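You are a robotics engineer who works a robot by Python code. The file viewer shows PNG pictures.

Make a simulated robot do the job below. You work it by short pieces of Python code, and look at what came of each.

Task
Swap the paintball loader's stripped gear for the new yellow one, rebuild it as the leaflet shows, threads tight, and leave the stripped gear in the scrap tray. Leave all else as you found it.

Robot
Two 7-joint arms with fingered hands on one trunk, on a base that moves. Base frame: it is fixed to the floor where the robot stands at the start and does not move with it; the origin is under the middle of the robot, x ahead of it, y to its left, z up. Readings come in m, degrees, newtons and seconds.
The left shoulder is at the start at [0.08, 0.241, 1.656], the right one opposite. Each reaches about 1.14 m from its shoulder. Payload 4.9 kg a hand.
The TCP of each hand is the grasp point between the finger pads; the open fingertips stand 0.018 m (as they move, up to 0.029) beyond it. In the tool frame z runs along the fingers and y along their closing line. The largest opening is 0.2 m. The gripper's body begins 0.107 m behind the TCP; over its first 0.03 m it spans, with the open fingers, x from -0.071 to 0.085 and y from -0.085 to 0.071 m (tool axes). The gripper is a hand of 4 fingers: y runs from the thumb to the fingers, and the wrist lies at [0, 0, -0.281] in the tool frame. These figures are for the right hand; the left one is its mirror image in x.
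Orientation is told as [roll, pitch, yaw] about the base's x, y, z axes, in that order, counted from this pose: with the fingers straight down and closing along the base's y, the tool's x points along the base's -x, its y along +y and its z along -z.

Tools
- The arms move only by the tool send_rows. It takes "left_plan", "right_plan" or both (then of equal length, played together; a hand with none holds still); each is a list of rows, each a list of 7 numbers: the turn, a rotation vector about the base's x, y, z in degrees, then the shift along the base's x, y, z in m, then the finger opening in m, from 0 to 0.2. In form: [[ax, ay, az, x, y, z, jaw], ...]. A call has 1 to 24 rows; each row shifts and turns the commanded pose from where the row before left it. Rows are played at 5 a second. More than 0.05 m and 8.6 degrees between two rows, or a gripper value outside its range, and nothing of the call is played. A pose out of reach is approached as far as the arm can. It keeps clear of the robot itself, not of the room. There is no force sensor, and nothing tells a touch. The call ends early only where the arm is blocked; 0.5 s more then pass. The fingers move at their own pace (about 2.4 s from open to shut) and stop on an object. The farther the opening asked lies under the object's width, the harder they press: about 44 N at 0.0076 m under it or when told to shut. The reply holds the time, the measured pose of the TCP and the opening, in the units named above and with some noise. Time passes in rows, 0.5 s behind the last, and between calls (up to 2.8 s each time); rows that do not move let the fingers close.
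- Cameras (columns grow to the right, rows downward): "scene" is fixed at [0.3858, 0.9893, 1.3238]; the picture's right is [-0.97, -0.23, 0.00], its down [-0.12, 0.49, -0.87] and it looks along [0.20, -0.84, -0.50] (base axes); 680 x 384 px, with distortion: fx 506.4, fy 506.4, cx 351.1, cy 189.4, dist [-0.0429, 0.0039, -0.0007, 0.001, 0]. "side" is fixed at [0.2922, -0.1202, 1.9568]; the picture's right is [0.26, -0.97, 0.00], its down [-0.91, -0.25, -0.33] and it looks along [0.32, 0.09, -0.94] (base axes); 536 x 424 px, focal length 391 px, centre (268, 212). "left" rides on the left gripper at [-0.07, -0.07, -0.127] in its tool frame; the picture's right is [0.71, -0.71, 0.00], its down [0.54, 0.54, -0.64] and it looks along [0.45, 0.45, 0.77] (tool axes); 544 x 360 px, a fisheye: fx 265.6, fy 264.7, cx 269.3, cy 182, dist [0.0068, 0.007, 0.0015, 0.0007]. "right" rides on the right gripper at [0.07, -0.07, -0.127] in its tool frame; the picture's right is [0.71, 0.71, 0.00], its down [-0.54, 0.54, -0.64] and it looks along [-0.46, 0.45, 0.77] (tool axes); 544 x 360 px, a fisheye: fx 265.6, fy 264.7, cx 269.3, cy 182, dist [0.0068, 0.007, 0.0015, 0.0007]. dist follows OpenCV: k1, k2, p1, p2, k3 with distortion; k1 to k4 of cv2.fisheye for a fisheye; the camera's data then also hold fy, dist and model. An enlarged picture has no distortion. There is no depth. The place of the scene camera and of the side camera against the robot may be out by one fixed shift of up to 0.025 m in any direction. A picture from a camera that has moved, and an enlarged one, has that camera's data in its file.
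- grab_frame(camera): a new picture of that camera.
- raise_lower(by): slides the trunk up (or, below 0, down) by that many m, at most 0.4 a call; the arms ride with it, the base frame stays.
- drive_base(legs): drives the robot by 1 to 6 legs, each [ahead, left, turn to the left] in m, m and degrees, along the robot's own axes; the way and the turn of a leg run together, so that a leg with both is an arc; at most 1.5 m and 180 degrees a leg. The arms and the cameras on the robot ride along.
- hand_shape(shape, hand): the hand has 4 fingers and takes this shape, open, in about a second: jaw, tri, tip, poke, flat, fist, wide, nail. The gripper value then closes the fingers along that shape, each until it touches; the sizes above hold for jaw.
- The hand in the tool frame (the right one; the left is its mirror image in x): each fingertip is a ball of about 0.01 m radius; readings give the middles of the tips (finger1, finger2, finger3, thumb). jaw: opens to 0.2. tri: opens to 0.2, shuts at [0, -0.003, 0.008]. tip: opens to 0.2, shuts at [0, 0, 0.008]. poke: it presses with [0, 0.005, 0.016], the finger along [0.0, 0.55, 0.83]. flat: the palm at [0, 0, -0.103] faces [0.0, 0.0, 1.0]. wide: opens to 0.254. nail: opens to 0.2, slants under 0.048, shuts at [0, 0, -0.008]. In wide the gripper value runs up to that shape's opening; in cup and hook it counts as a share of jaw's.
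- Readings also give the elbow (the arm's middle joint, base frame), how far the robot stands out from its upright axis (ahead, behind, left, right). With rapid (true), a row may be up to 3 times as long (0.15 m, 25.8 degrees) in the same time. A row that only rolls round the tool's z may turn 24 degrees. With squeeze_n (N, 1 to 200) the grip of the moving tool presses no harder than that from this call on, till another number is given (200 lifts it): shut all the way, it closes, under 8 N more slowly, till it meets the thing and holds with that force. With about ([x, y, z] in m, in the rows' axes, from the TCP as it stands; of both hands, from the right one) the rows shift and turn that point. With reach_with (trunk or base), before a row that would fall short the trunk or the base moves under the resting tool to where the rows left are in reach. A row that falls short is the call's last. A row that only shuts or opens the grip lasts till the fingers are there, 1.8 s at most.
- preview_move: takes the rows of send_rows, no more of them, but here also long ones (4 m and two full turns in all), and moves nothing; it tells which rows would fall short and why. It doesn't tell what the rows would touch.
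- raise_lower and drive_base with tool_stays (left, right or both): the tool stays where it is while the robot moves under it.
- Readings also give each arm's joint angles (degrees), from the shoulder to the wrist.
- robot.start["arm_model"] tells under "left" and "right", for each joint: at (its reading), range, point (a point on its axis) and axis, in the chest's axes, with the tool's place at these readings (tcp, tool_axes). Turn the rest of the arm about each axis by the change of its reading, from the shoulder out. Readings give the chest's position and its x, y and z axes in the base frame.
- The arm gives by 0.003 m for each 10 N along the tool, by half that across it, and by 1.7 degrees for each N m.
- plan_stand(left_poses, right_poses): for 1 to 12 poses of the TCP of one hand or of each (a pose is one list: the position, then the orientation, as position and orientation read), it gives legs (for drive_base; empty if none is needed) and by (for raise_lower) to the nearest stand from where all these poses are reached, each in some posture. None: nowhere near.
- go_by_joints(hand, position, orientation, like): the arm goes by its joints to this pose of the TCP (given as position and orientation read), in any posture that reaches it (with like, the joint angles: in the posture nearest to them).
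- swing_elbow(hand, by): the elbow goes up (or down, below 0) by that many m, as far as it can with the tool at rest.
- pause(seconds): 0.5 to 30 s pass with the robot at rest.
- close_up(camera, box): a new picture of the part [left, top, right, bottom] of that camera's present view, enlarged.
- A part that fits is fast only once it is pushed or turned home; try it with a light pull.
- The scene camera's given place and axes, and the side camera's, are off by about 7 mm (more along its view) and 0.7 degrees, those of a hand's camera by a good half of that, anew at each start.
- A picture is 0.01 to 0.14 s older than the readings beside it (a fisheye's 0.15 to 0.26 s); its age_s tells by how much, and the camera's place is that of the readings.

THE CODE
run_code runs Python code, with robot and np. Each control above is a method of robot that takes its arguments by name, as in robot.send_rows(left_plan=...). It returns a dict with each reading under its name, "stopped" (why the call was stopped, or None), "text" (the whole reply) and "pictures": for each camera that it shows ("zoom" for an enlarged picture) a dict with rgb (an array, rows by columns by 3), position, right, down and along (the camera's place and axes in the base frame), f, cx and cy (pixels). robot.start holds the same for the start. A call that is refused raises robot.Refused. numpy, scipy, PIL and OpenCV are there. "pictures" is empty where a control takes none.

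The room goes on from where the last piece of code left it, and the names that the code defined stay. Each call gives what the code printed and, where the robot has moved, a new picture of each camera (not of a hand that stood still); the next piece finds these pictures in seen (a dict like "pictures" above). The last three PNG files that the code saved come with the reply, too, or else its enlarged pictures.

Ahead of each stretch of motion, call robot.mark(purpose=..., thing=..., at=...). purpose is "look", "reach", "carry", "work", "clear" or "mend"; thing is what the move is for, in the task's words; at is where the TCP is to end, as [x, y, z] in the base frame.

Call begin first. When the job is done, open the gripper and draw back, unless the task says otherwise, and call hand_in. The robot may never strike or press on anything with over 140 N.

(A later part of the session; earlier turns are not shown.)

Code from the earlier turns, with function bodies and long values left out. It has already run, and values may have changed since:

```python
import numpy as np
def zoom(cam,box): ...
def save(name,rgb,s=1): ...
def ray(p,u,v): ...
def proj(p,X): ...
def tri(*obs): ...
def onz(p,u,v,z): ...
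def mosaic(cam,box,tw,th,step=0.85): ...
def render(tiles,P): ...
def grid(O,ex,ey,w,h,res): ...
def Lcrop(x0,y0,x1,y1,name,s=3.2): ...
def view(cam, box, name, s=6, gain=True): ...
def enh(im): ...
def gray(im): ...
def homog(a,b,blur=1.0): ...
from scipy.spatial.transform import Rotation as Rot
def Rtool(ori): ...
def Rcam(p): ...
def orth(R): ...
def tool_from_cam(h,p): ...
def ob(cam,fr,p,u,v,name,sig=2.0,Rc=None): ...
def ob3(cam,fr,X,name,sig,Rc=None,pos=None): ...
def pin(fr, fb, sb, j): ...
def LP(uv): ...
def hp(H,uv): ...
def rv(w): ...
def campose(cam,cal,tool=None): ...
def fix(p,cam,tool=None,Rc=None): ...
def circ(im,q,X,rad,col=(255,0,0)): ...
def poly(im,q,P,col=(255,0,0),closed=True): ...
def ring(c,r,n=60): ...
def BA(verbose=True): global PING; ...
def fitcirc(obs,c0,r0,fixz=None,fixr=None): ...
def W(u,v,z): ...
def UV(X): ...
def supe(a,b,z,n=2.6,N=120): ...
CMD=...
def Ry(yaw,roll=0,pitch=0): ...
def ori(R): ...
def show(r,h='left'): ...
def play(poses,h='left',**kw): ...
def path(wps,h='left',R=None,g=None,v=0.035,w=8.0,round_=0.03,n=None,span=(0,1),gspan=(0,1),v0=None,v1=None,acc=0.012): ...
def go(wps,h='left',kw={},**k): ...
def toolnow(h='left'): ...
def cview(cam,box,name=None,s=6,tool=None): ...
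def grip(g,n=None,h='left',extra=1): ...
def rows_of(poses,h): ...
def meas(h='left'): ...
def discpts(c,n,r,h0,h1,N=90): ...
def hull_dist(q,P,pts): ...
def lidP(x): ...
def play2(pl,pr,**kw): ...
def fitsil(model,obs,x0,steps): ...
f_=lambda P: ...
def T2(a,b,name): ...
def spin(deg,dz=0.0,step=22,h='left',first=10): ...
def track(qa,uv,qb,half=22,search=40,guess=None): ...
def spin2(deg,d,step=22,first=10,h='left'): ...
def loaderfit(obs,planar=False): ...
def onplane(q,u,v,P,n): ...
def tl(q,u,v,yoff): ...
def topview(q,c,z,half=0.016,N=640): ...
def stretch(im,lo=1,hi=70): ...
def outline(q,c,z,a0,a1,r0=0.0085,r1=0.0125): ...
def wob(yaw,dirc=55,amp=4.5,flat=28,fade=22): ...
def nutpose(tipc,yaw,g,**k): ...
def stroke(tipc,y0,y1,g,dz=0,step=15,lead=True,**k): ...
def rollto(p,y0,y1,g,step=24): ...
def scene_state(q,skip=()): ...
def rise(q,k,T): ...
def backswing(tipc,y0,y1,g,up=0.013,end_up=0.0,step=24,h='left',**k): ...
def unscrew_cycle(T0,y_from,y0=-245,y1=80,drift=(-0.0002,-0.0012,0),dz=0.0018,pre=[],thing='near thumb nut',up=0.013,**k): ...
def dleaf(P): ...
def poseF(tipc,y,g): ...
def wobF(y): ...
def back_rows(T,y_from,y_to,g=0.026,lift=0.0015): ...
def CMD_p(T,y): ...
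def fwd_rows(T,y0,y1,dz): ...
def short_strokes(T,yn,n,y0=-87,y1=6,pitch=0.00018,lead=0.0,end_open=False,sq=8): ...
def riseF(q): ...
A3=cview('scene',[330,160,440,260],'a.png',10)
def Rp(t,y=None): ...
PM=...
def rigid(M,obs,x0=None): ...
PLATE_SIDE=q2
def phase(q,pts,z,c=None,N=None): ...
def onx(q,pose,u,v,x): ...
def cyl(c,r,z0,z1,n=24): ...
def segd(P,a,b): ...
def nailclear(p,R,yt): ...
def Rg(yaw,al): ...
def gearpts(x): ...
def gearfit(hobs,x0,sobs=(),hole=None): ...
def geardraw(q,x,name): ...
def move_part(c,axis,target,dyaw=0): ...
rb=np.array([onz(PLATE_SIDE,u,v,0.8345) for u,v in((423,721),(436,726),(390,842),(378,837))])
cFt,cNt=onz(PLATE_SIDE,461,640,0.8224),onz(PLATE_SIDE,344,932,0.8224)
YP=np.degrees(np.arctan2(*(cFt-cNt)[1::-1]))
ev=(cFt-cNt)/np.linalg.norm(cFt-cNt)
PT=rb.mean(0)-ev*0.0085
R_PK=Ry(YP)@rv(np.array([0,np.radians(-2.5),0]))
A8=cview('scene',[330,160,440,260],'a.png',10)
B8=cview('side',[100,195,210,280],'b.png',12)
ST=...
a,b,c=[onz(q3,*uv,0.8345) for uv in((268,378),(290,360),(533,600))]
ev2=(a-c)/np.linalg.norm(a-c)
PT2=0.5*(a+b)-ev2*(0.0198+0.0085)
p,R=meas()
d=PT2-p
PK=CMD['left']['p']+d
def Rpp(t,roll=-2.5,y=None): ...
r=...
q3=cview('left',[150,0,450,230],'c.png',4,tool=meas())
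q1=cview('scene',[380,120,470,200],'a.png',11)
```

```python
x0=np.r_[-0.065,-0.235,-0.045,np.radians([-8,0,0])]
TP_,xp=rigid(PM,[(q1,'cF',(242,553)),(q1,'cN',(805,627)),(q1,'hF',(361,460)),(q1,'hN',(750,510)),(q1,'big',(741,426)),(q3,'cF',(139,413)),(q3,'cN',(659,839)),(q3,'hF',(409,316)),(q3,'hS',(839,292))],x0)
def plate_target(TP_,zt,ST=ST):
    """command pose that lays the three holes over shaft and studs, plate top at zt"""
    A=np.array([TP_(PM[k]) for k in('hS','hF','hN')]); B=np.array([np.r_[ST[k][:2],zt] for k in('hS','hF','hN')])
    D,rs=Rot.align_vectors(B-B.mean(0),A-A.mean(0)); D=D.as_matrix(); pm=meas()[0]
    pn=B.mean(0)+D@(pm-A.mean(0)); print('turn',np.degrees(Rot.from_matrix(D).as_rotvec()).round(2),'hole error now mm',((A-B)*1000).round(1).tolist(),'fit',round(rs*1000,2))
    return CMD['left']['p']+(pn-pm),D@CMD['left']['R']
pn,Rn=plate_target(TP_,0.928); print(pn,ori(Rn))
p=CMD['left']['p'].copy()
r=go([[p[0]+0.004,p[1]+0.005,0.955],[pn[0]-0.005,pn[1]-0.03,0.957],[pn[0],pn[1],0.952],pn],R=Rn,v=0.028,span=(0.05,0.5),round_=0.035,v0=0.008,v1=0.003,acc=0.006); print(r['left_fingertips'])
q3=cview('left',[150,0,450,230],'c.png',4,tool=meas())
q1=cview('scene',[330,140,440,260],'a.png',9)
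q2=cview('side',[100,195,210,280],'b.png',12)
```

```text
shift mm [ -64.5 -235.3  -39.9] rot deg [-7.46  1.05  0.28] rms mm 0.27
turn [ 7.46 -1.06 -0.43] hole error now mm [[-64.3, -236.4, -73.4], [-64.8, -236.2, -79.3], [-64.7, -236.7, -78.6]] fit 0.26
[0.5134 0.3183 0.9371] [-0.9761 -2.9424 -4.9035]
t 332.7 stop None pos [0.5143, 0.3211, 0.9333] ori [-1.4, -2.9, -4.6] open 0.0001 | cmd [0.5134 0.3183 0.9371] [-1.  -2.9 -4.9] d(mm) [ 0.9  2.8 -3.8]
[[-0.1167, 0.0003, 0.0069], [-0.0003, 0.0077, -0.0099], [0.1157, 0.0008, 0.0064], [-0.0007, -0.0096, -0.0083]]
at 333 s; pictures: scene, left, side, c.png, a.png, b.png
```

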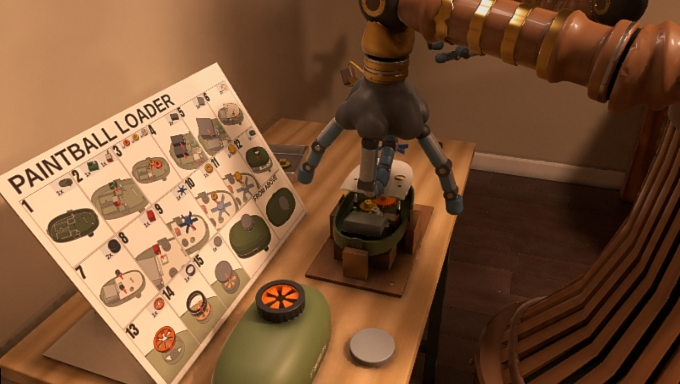

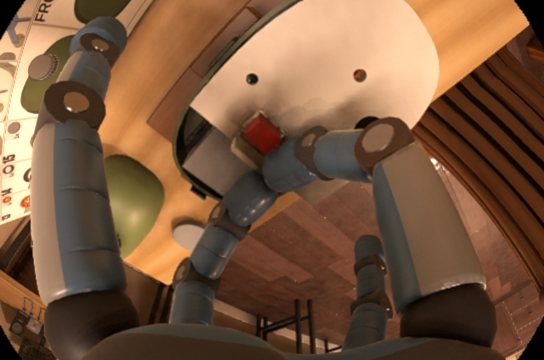

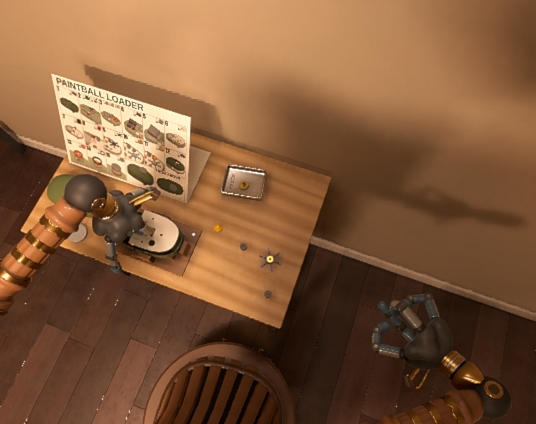

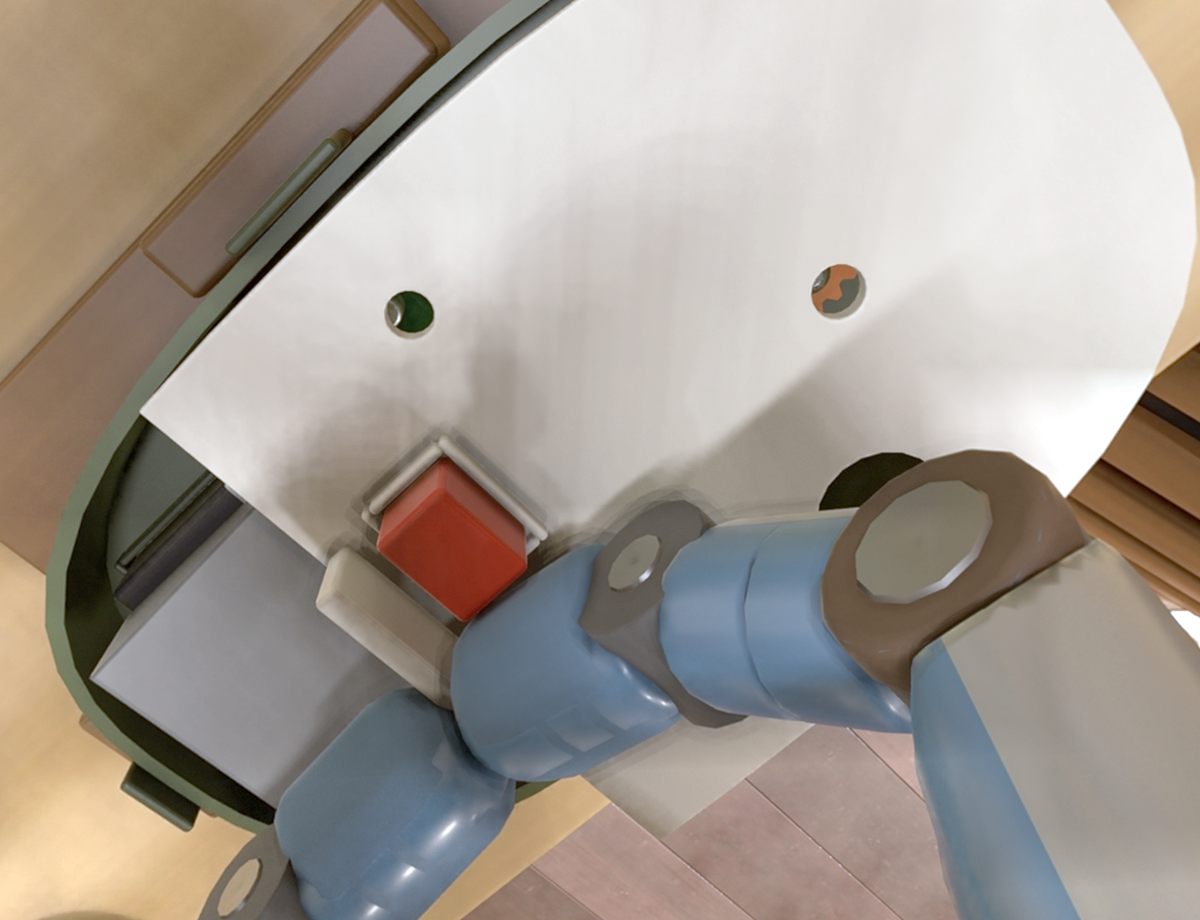

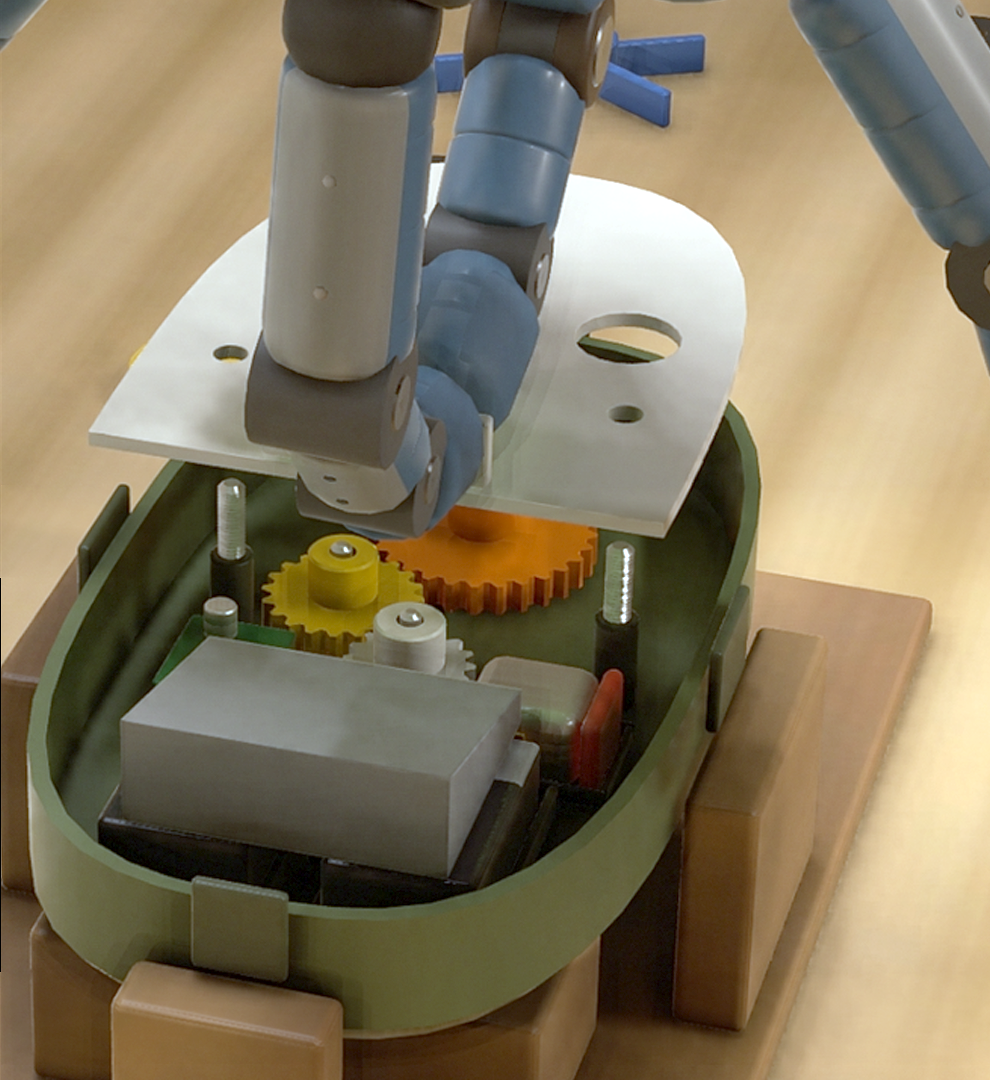

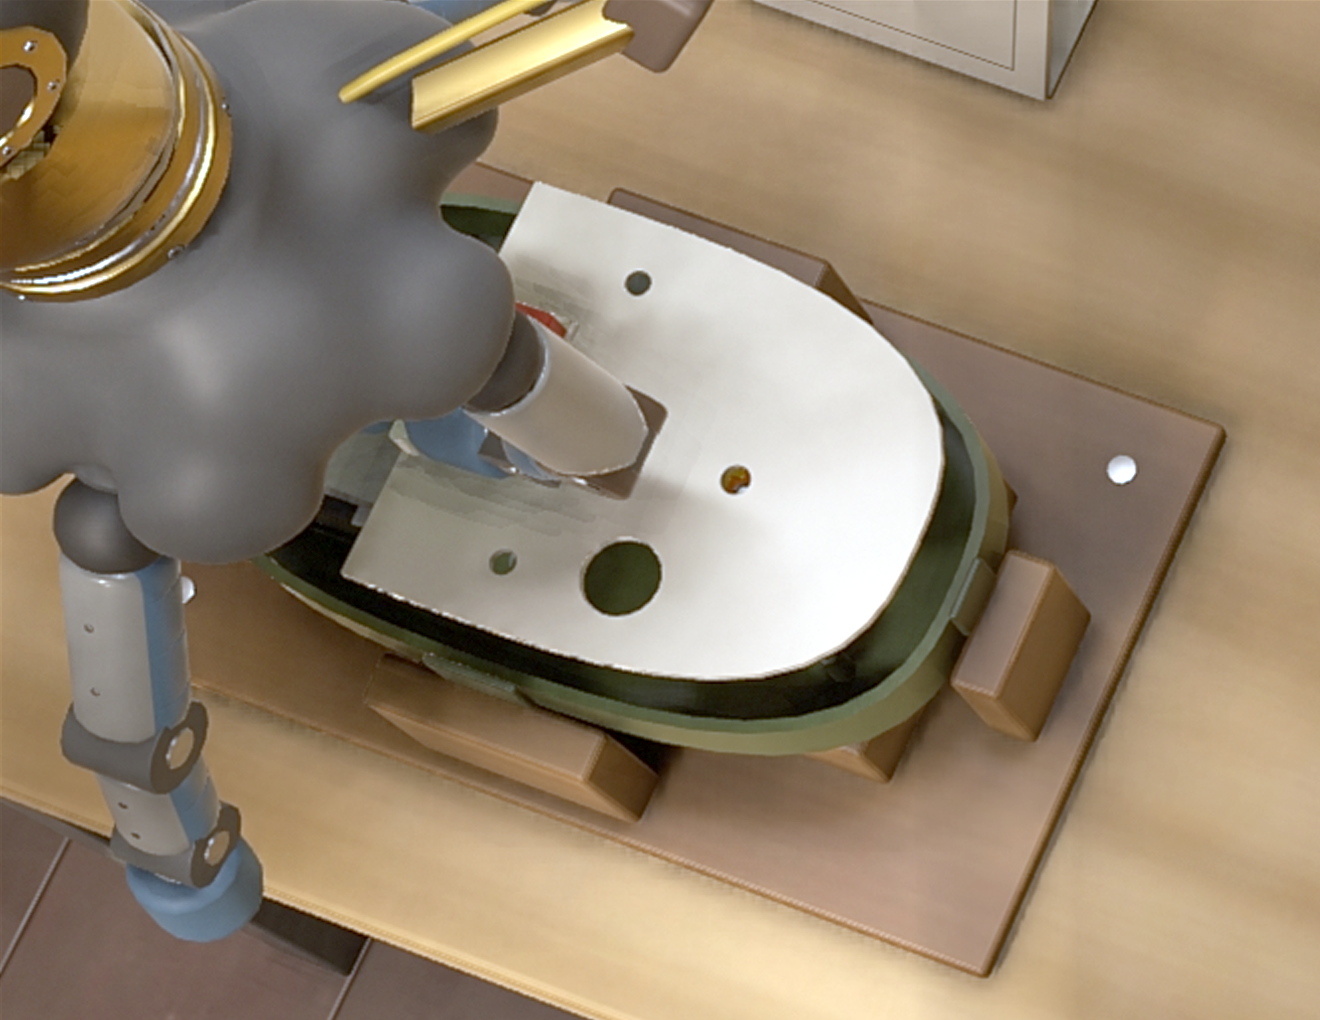

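```python
TP_,xp=rigid(PM,[(q1,'cF',(89,432)),(q1,'cN',(667,524)),(q1,'hF',(230,353)),(q1,'hN',(626,413)),(q1,'big',(630,337)),(q2,'cF',(536,182)),(q2,'cN',(341,574)),(q2,'hF',(637,282)),(q2,'hN',(503,561)),(q2,'hS',(736,479)),(q2,'big',(622,577))])
pn,Rn=plate_target(TP_,0.9275)
print('direct hS',onz(q2,736,479,TP_(PM['hS'])[2]),ST['hS'])
d=pn-CMD['left']['p']; print(d*1000, ori(Rn))
pn[2]-=0.0205
ps=path([[pn[0],pn[1],pn[2]+0.014],pn],R=Rn,v=0.004,v0=0.003,v1=0.0015,acc=0.002,span=(0,0.3),round_=0.003)
r=play(ps,'left'); print(r['left_fingertips'])
q3=cview('left',[150,0,450,230],'c.png',4,tool=meas())
q1=cview('scene',[330,160,440,260],'a.png',10)
q2=cview('side',[100,195,210,280],'b.png',12)
```

```text
shift mm [ 0.5  0.1 38.2] rot deg [-0.25  0.12 -0.19] rms mm 0.19
turn [ 0.25 -0.12  0.05] hole error now mm [[0.3, -1.3, -0.1], [0.2, -1.1, -0.4], [0.4, -1.0, -0.3]] fit 0.26
direct hS [0.517  0.247  0.9274] [0.5166 0.2483 0.9147]
[-0.3553  1.1093  0.4572] [-0.7153 -3.0371 -4.8721]
t 334.2 stop None pos [0.5142, 0.3224, 0.9134] ori [-0.9, -2.5, -4.8] open 0.0 | cmd [0.513  0.3194 0.9171] [-0.7 -3.  -4.9] d(mm) [ 1.2  3.  -3.7]
[[-0.1167, 0.0003, 0.0069], [-0.0003, 0.0077, -0.0099], [0.1157, 0.0008, 0.0064], [-0.0007, -0.0096, -0.0083]]
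at 334 s; pictures: scene, left, side, c.png, a.png, b.png
```

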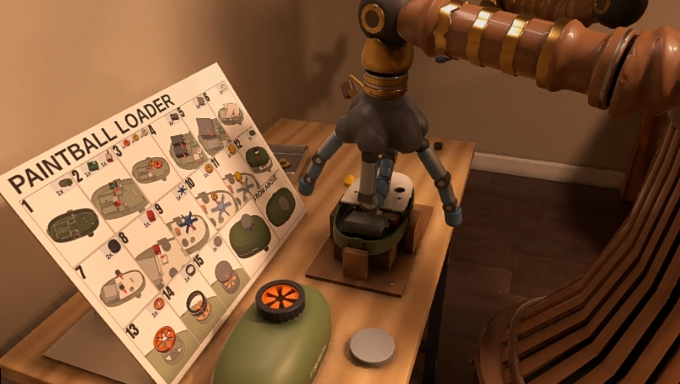

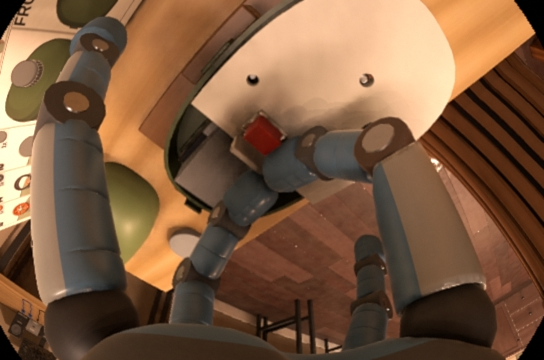

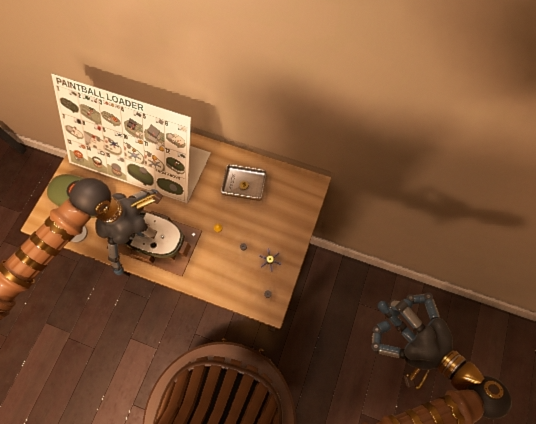

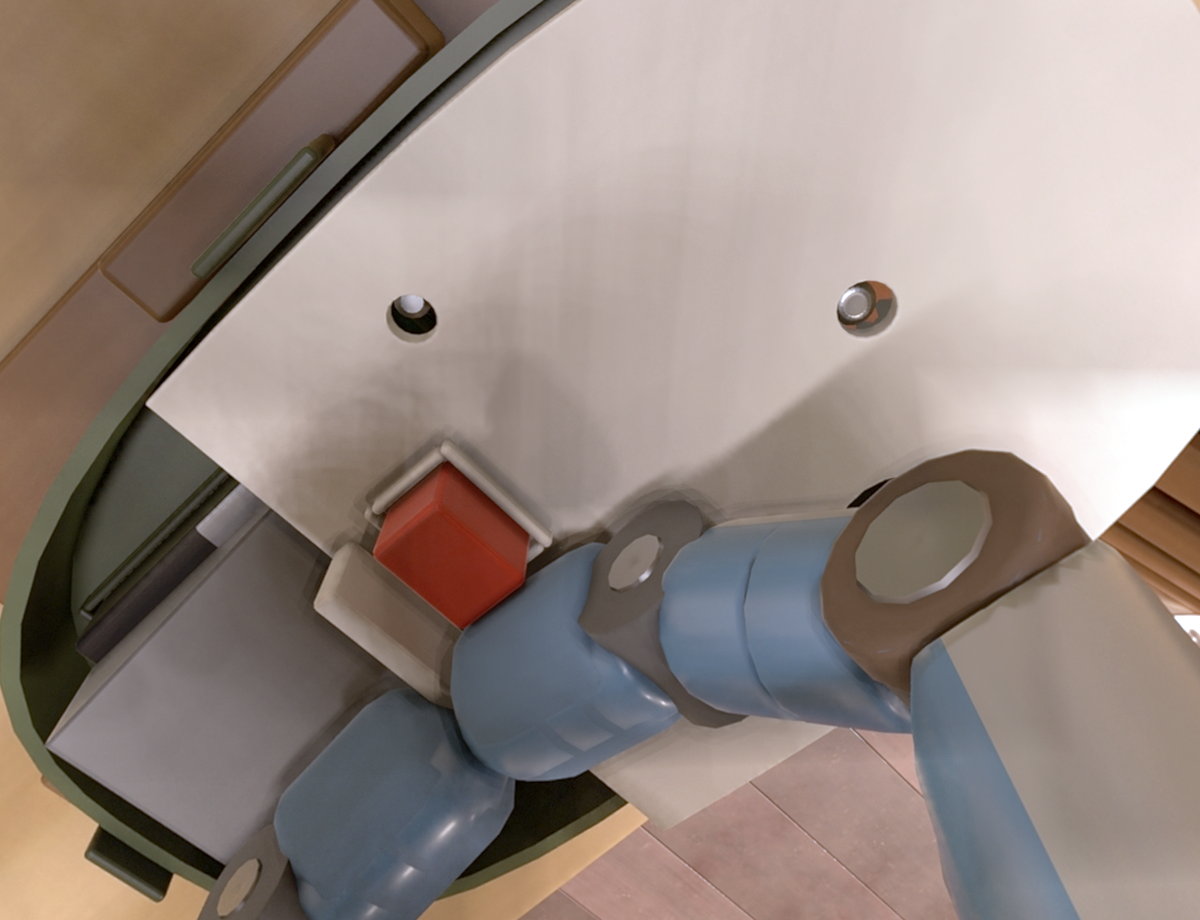

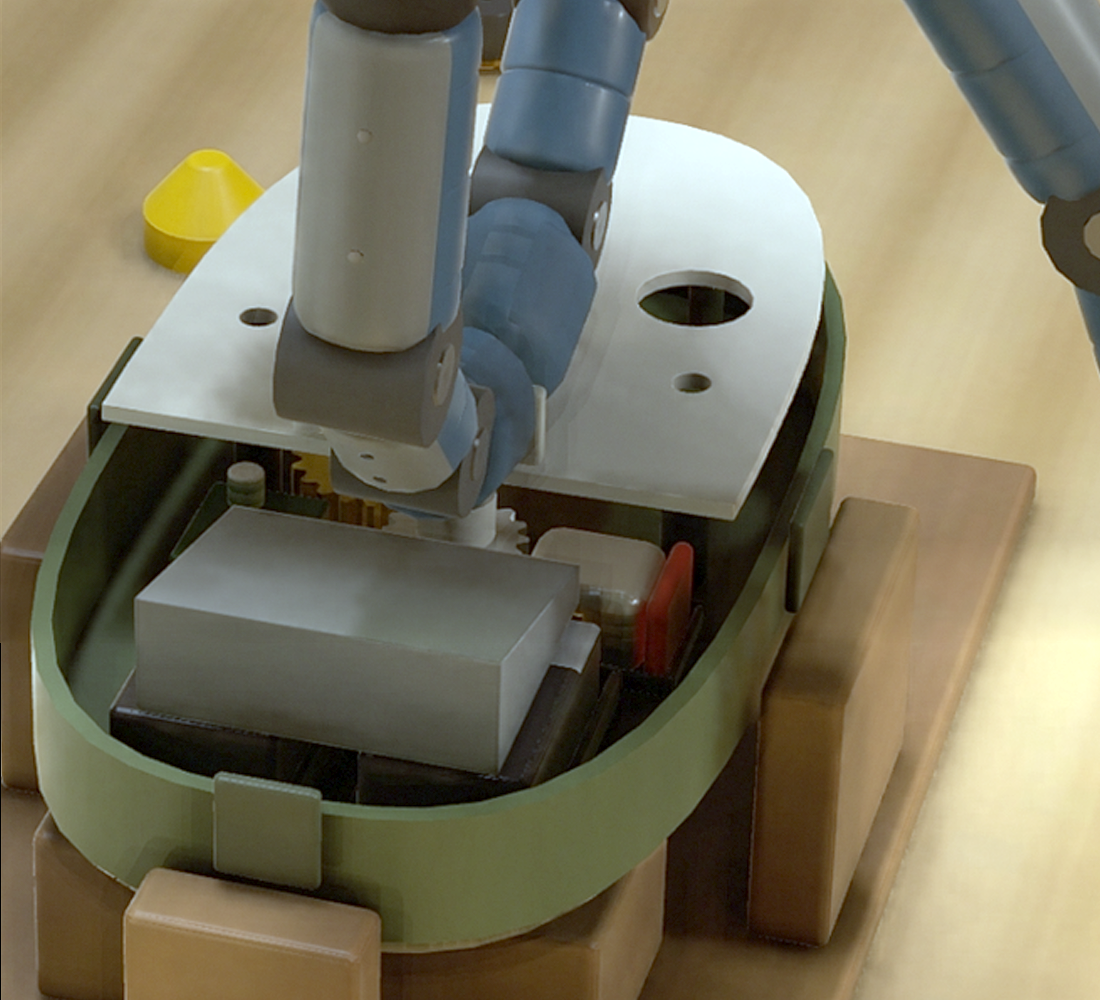

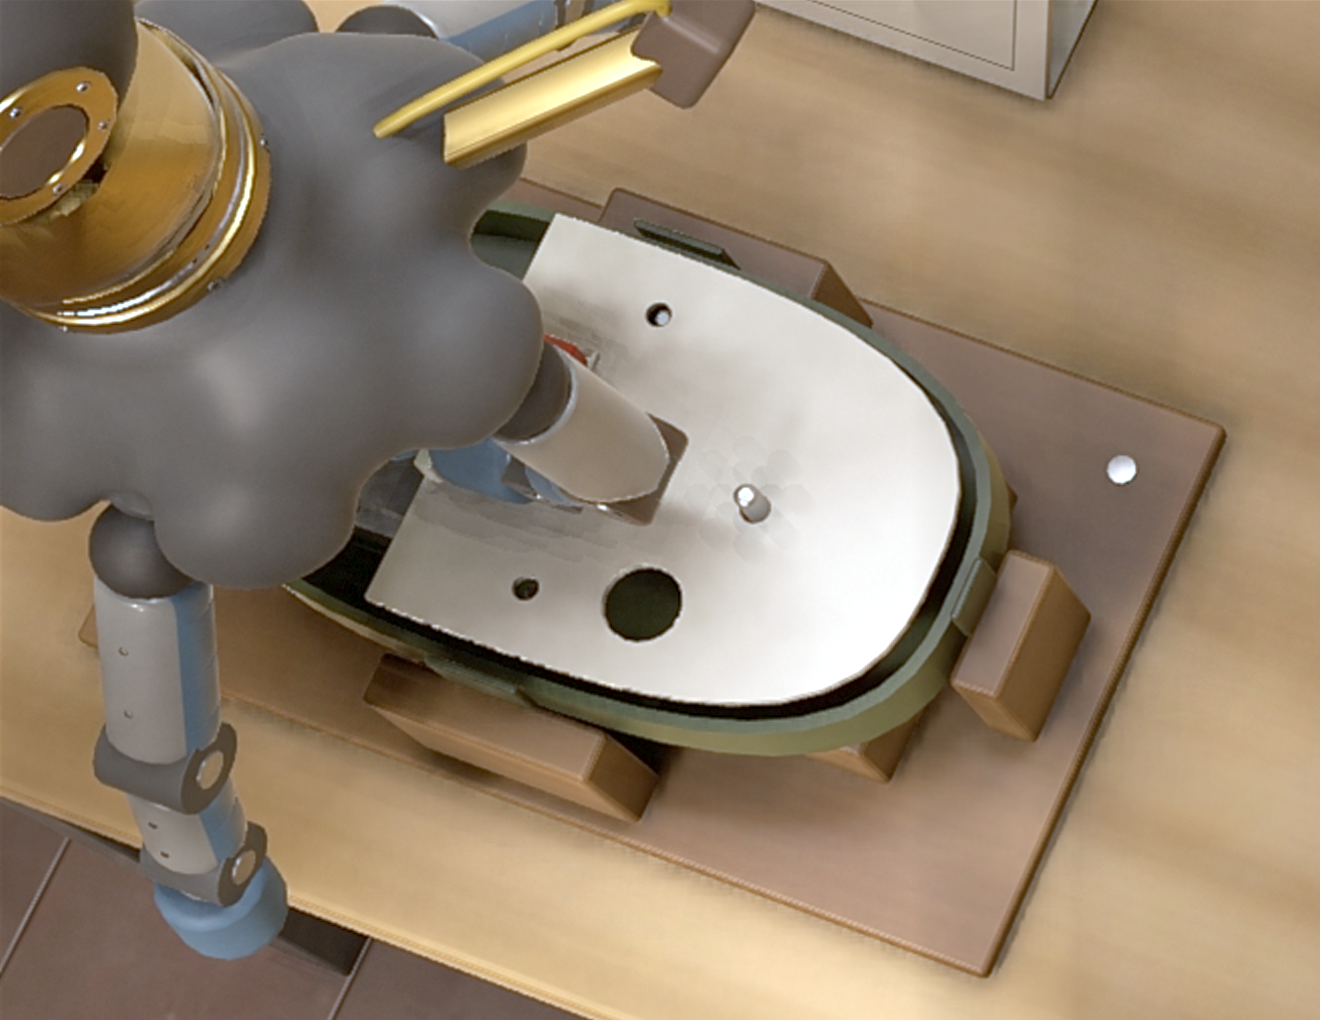

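```python
q3=cview('left',[150,0,450,230],'c.png',4,tool=meas())
q1b_=cview('scene',[330,160,440,260],'a.png',10)
TP_,xp=rigid(PM,[(q1,'cF',(102,406)),(q1,'cN',(736,506)),(q1,'hF',(258,316)),(q1,'hN',(692,382)),(q1,'big',(696,297)),(q2,'cF',(555,214)),(q2,'cN',(365,598)),(q2,'hF',(658,314)),(q2,'hN',(525,588)),(q2,'big',(642,604))])
pn,Rn=plate_target(TP_,0.905); print((pn-CMD['left']['p'])*1000)
print([np.round(track(q1,uv,q1b_,half=25,search=40)[1],1) for uv in ((696,297),(258,316))])
print([np.round(track(A8,uv,q1b_,half=25,search=40)[1],1) for uv in ((136,601),(499,665),(320,795))])
```

```text
shift mm [-0.1  1.5 16.3] rot deg [ 0.62  0.53 -0.21] rms mm 0.18
turn [-0.62 -0.53  0.06] hole error now mm [[-0.4, 0.1, -0.2], [-0.5, 0.3, -0.1], [-0.3, 0.4, 0.6]] fit 0.26
[ 0.2337 -0.1601 -0.6113]
[array([ 0.1, -0. ], dtype=float32), array([0.2, 0.1], dtype=float32)]
[array([ 1.5, -1.8], dtype=float32), array([ 3.9, -0.2], dtype=float32), array([ 1.5, -1.3], dtype=float32)]
at 334 s; pictures: c.png, a.png
```

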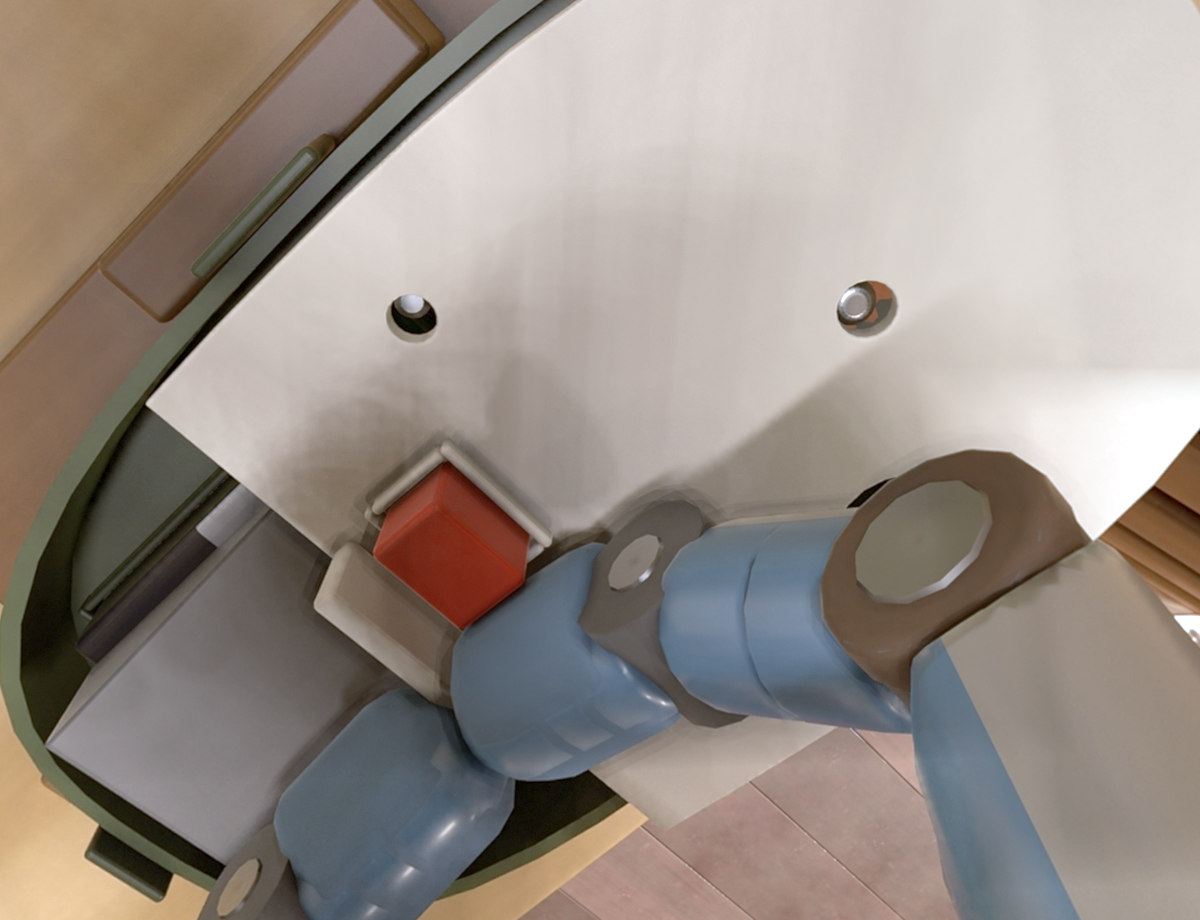

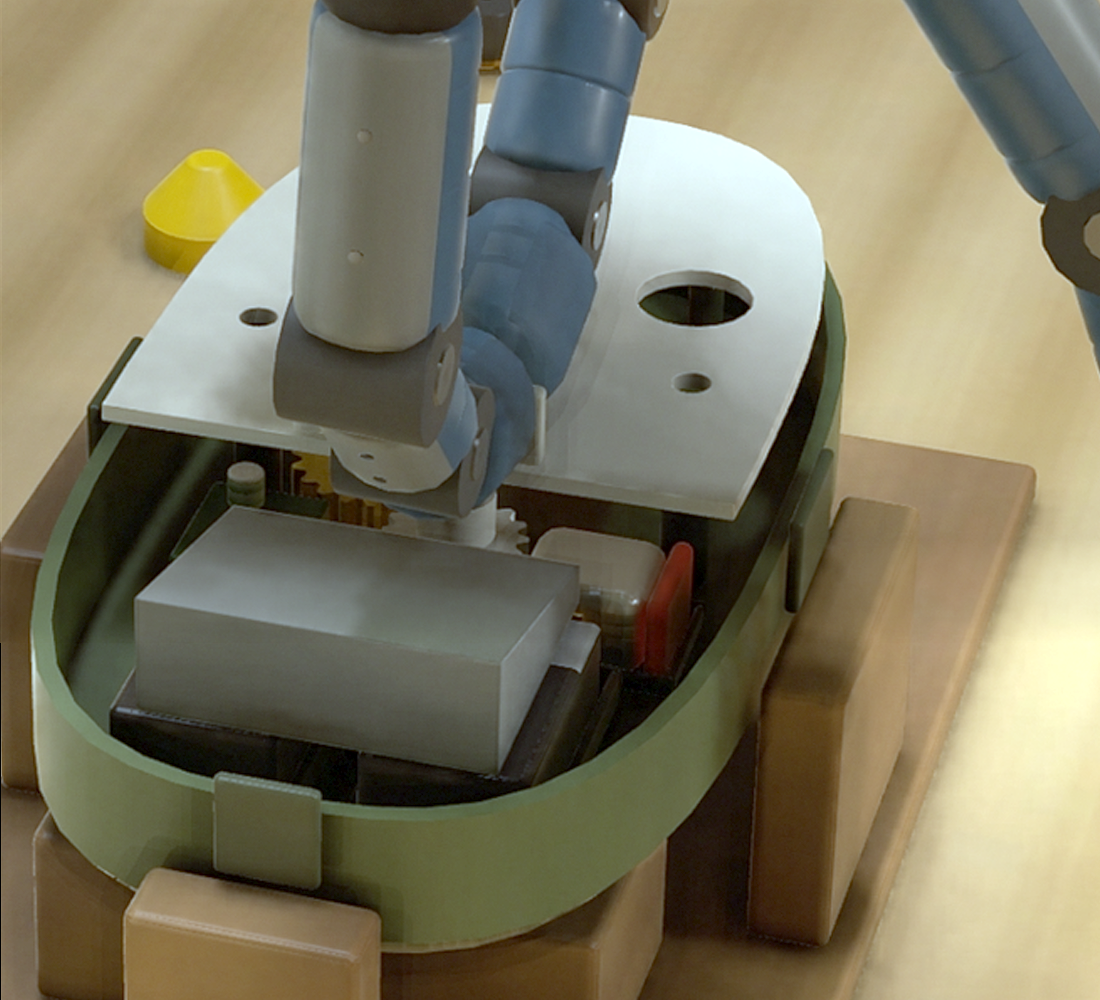

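```python
p=CMD['left']['p'].copy(); R=CMD['left']['R']
r=play([(p+[0.0003,-0.0002,z],R,0.0) for z in (-0.001,-0.0025,-0.004,-0.006,-0.008)],'left'); print(r['left_fingertips'])
q1=cview('scene',[330,160,440,260],'a.png',10)
q2=cview('side',[100,195,210,280],'b.png',12)
```

```text
t 335.7 stop None pos [0.5159, 0.3232, 0.9043] ori [-0.8, -2.5, -4.8] open 0.0 | cmd [0.5133 0.3192 0.9091] [-0.7 -3.  -4.9] d(mm) [ 2.6  4.  -4.8]
[[-0.1167, 0.0003, 0.0069], [-0.0003, 0.0077, -0.0099], [0.1157, 0.0008, 0.0064], [-0.0007, -0.0096, -0.0083]]
at 336 s; pictures: scene, left, side, a.png, b.png
```

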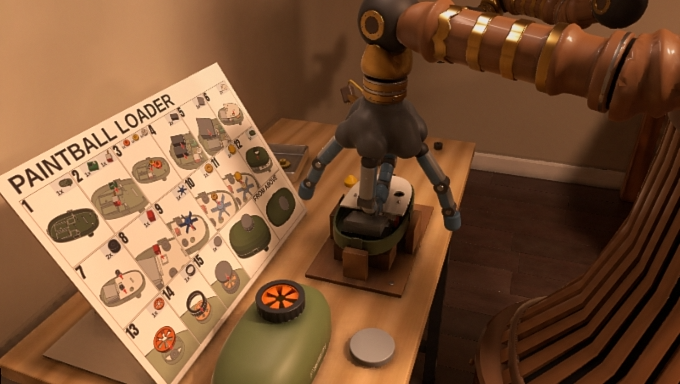

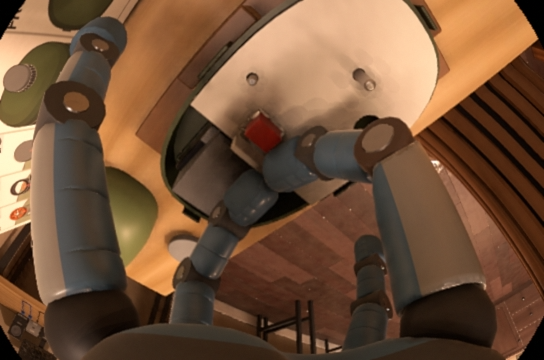

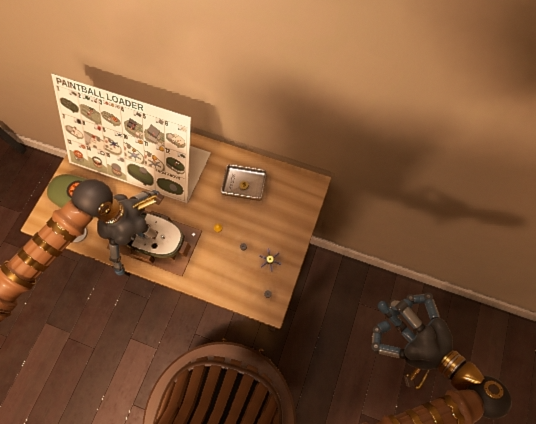

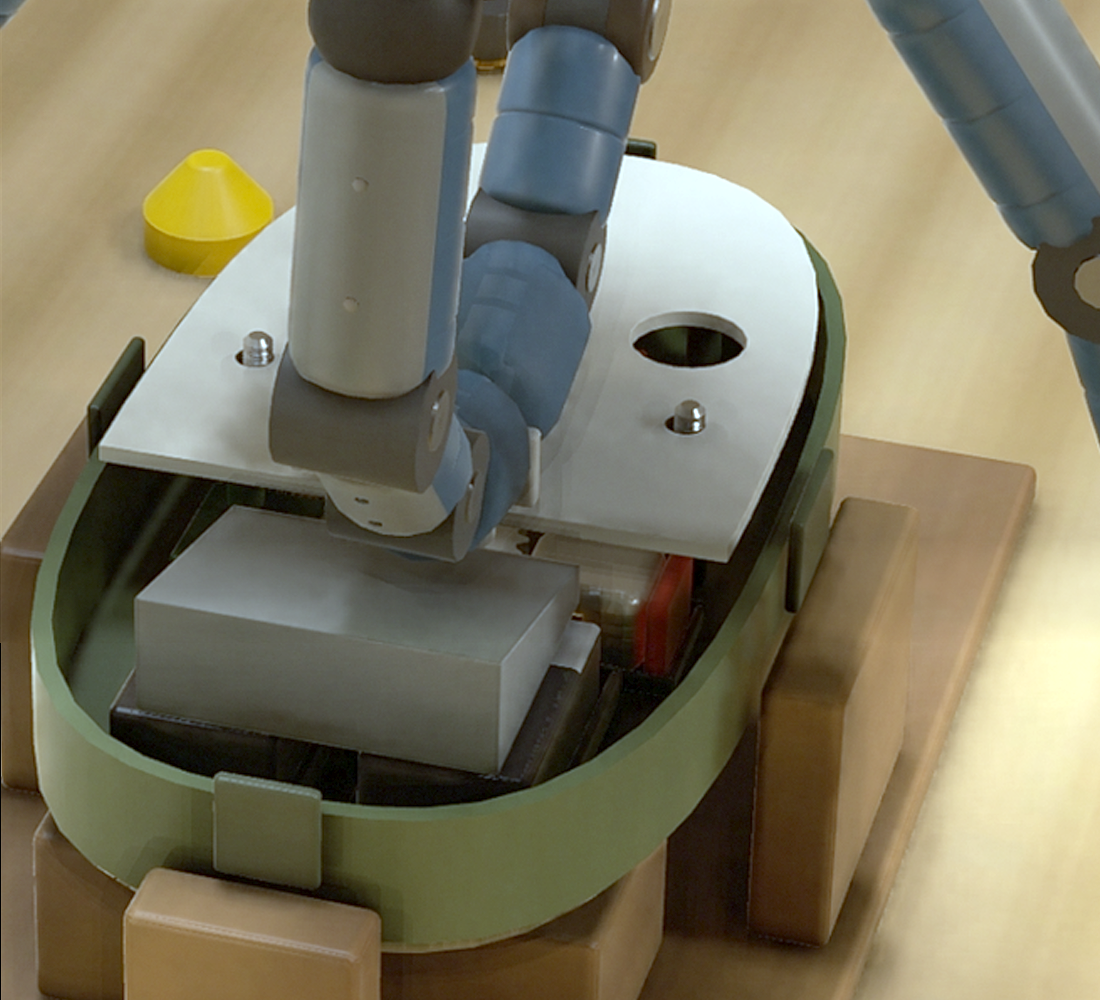

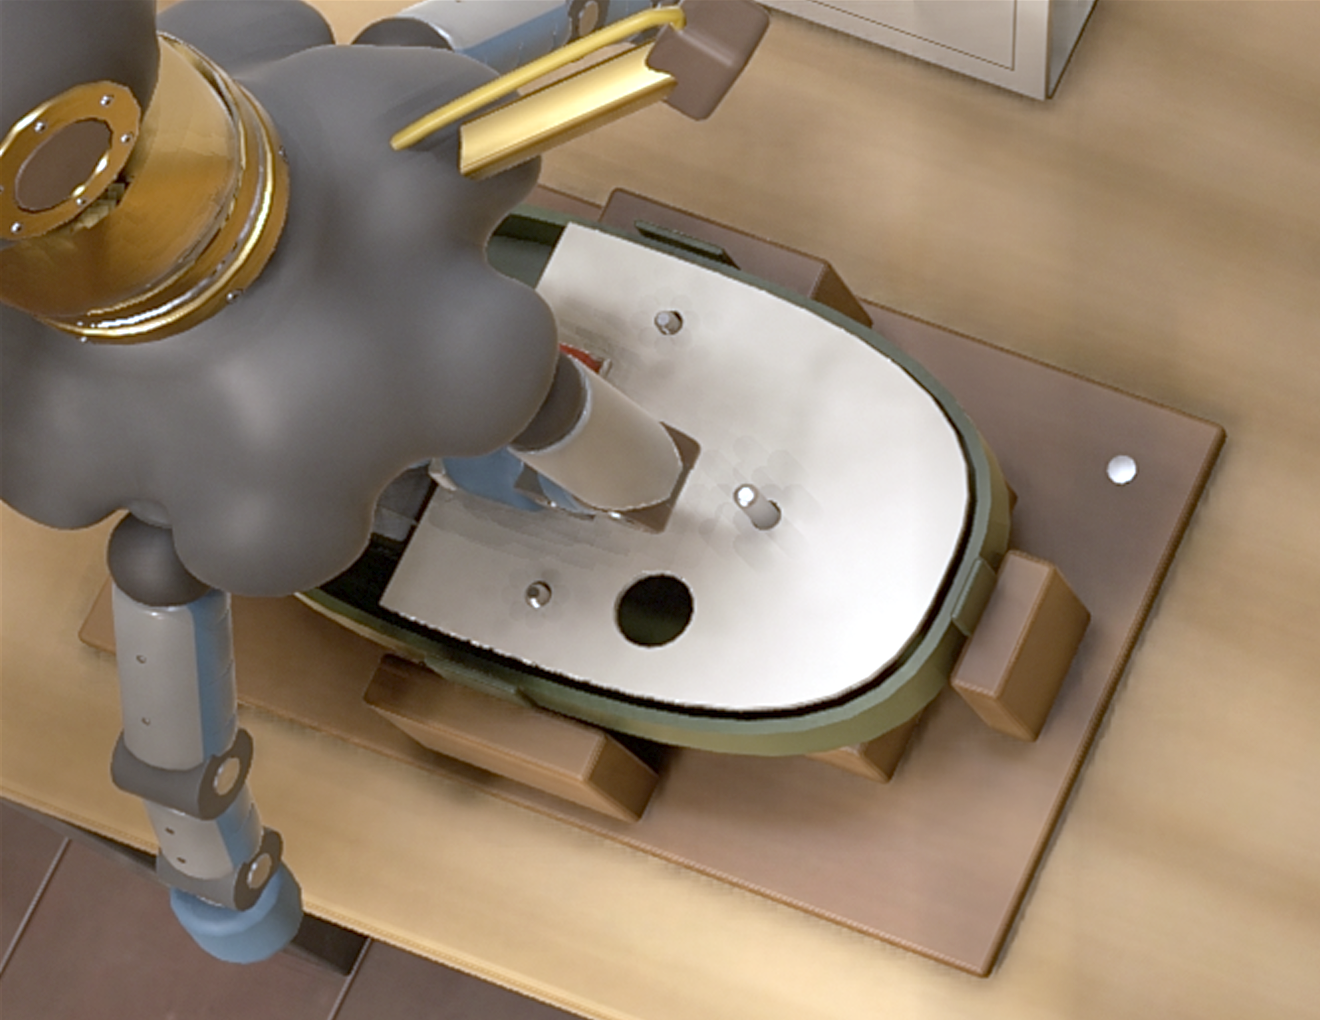

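```python
p=CMD['left']['p'].copy(); R=CMD['left']['R']
r=play([(p+[x,0,z],R,0.0) for x,z in ((-0.0005,-0.001),(-0.0007,-0.003),(-0.0007,-0.005),(-0.0007,-0.007),(-0.0007,-0.0085),(-0.0007,-0.0093))],'left'); print(r['left_fingertips'])
q1=cview('scene',[330,160,440,260],'a.png',10)
q2=cview('side',[100,195,210,280],'b.png',12)
print([np.round(track(A3,uv,q1,half=22,search=40)[1],1) for uv in ((108,490),(730,600),(691,377),(136,598),(498,660))])
```

```text
t 337.0 stop None pos [0.5135, 0.3227, 0.8959] ori [-0.9, -2.7, -4.6] open 0.0 | cmd [0.5126 0.3192 0.8998] [-0.7 -3.  -4.9] d(mm) [ 0.9  3.5 -3.9]
[[-0.1167, 0.0003, 0.0069], [-0.0003, 0.0077, -0.0099], [0.1157, 0.0008, 0.0064], [-0.0007, -0.0096, -0.0083]]
[array([ 4.2, 10.7], dtype=float32), array([ 0.5, 12.5], dtype=float32), array([  6.9, -12.5], dtype=float32), array([3. , 2.1], dtype=float32), array([5.3, 5.6], dtype=float32)]
at 337 s; pictures: scene, left, side, a.png, b.png
```

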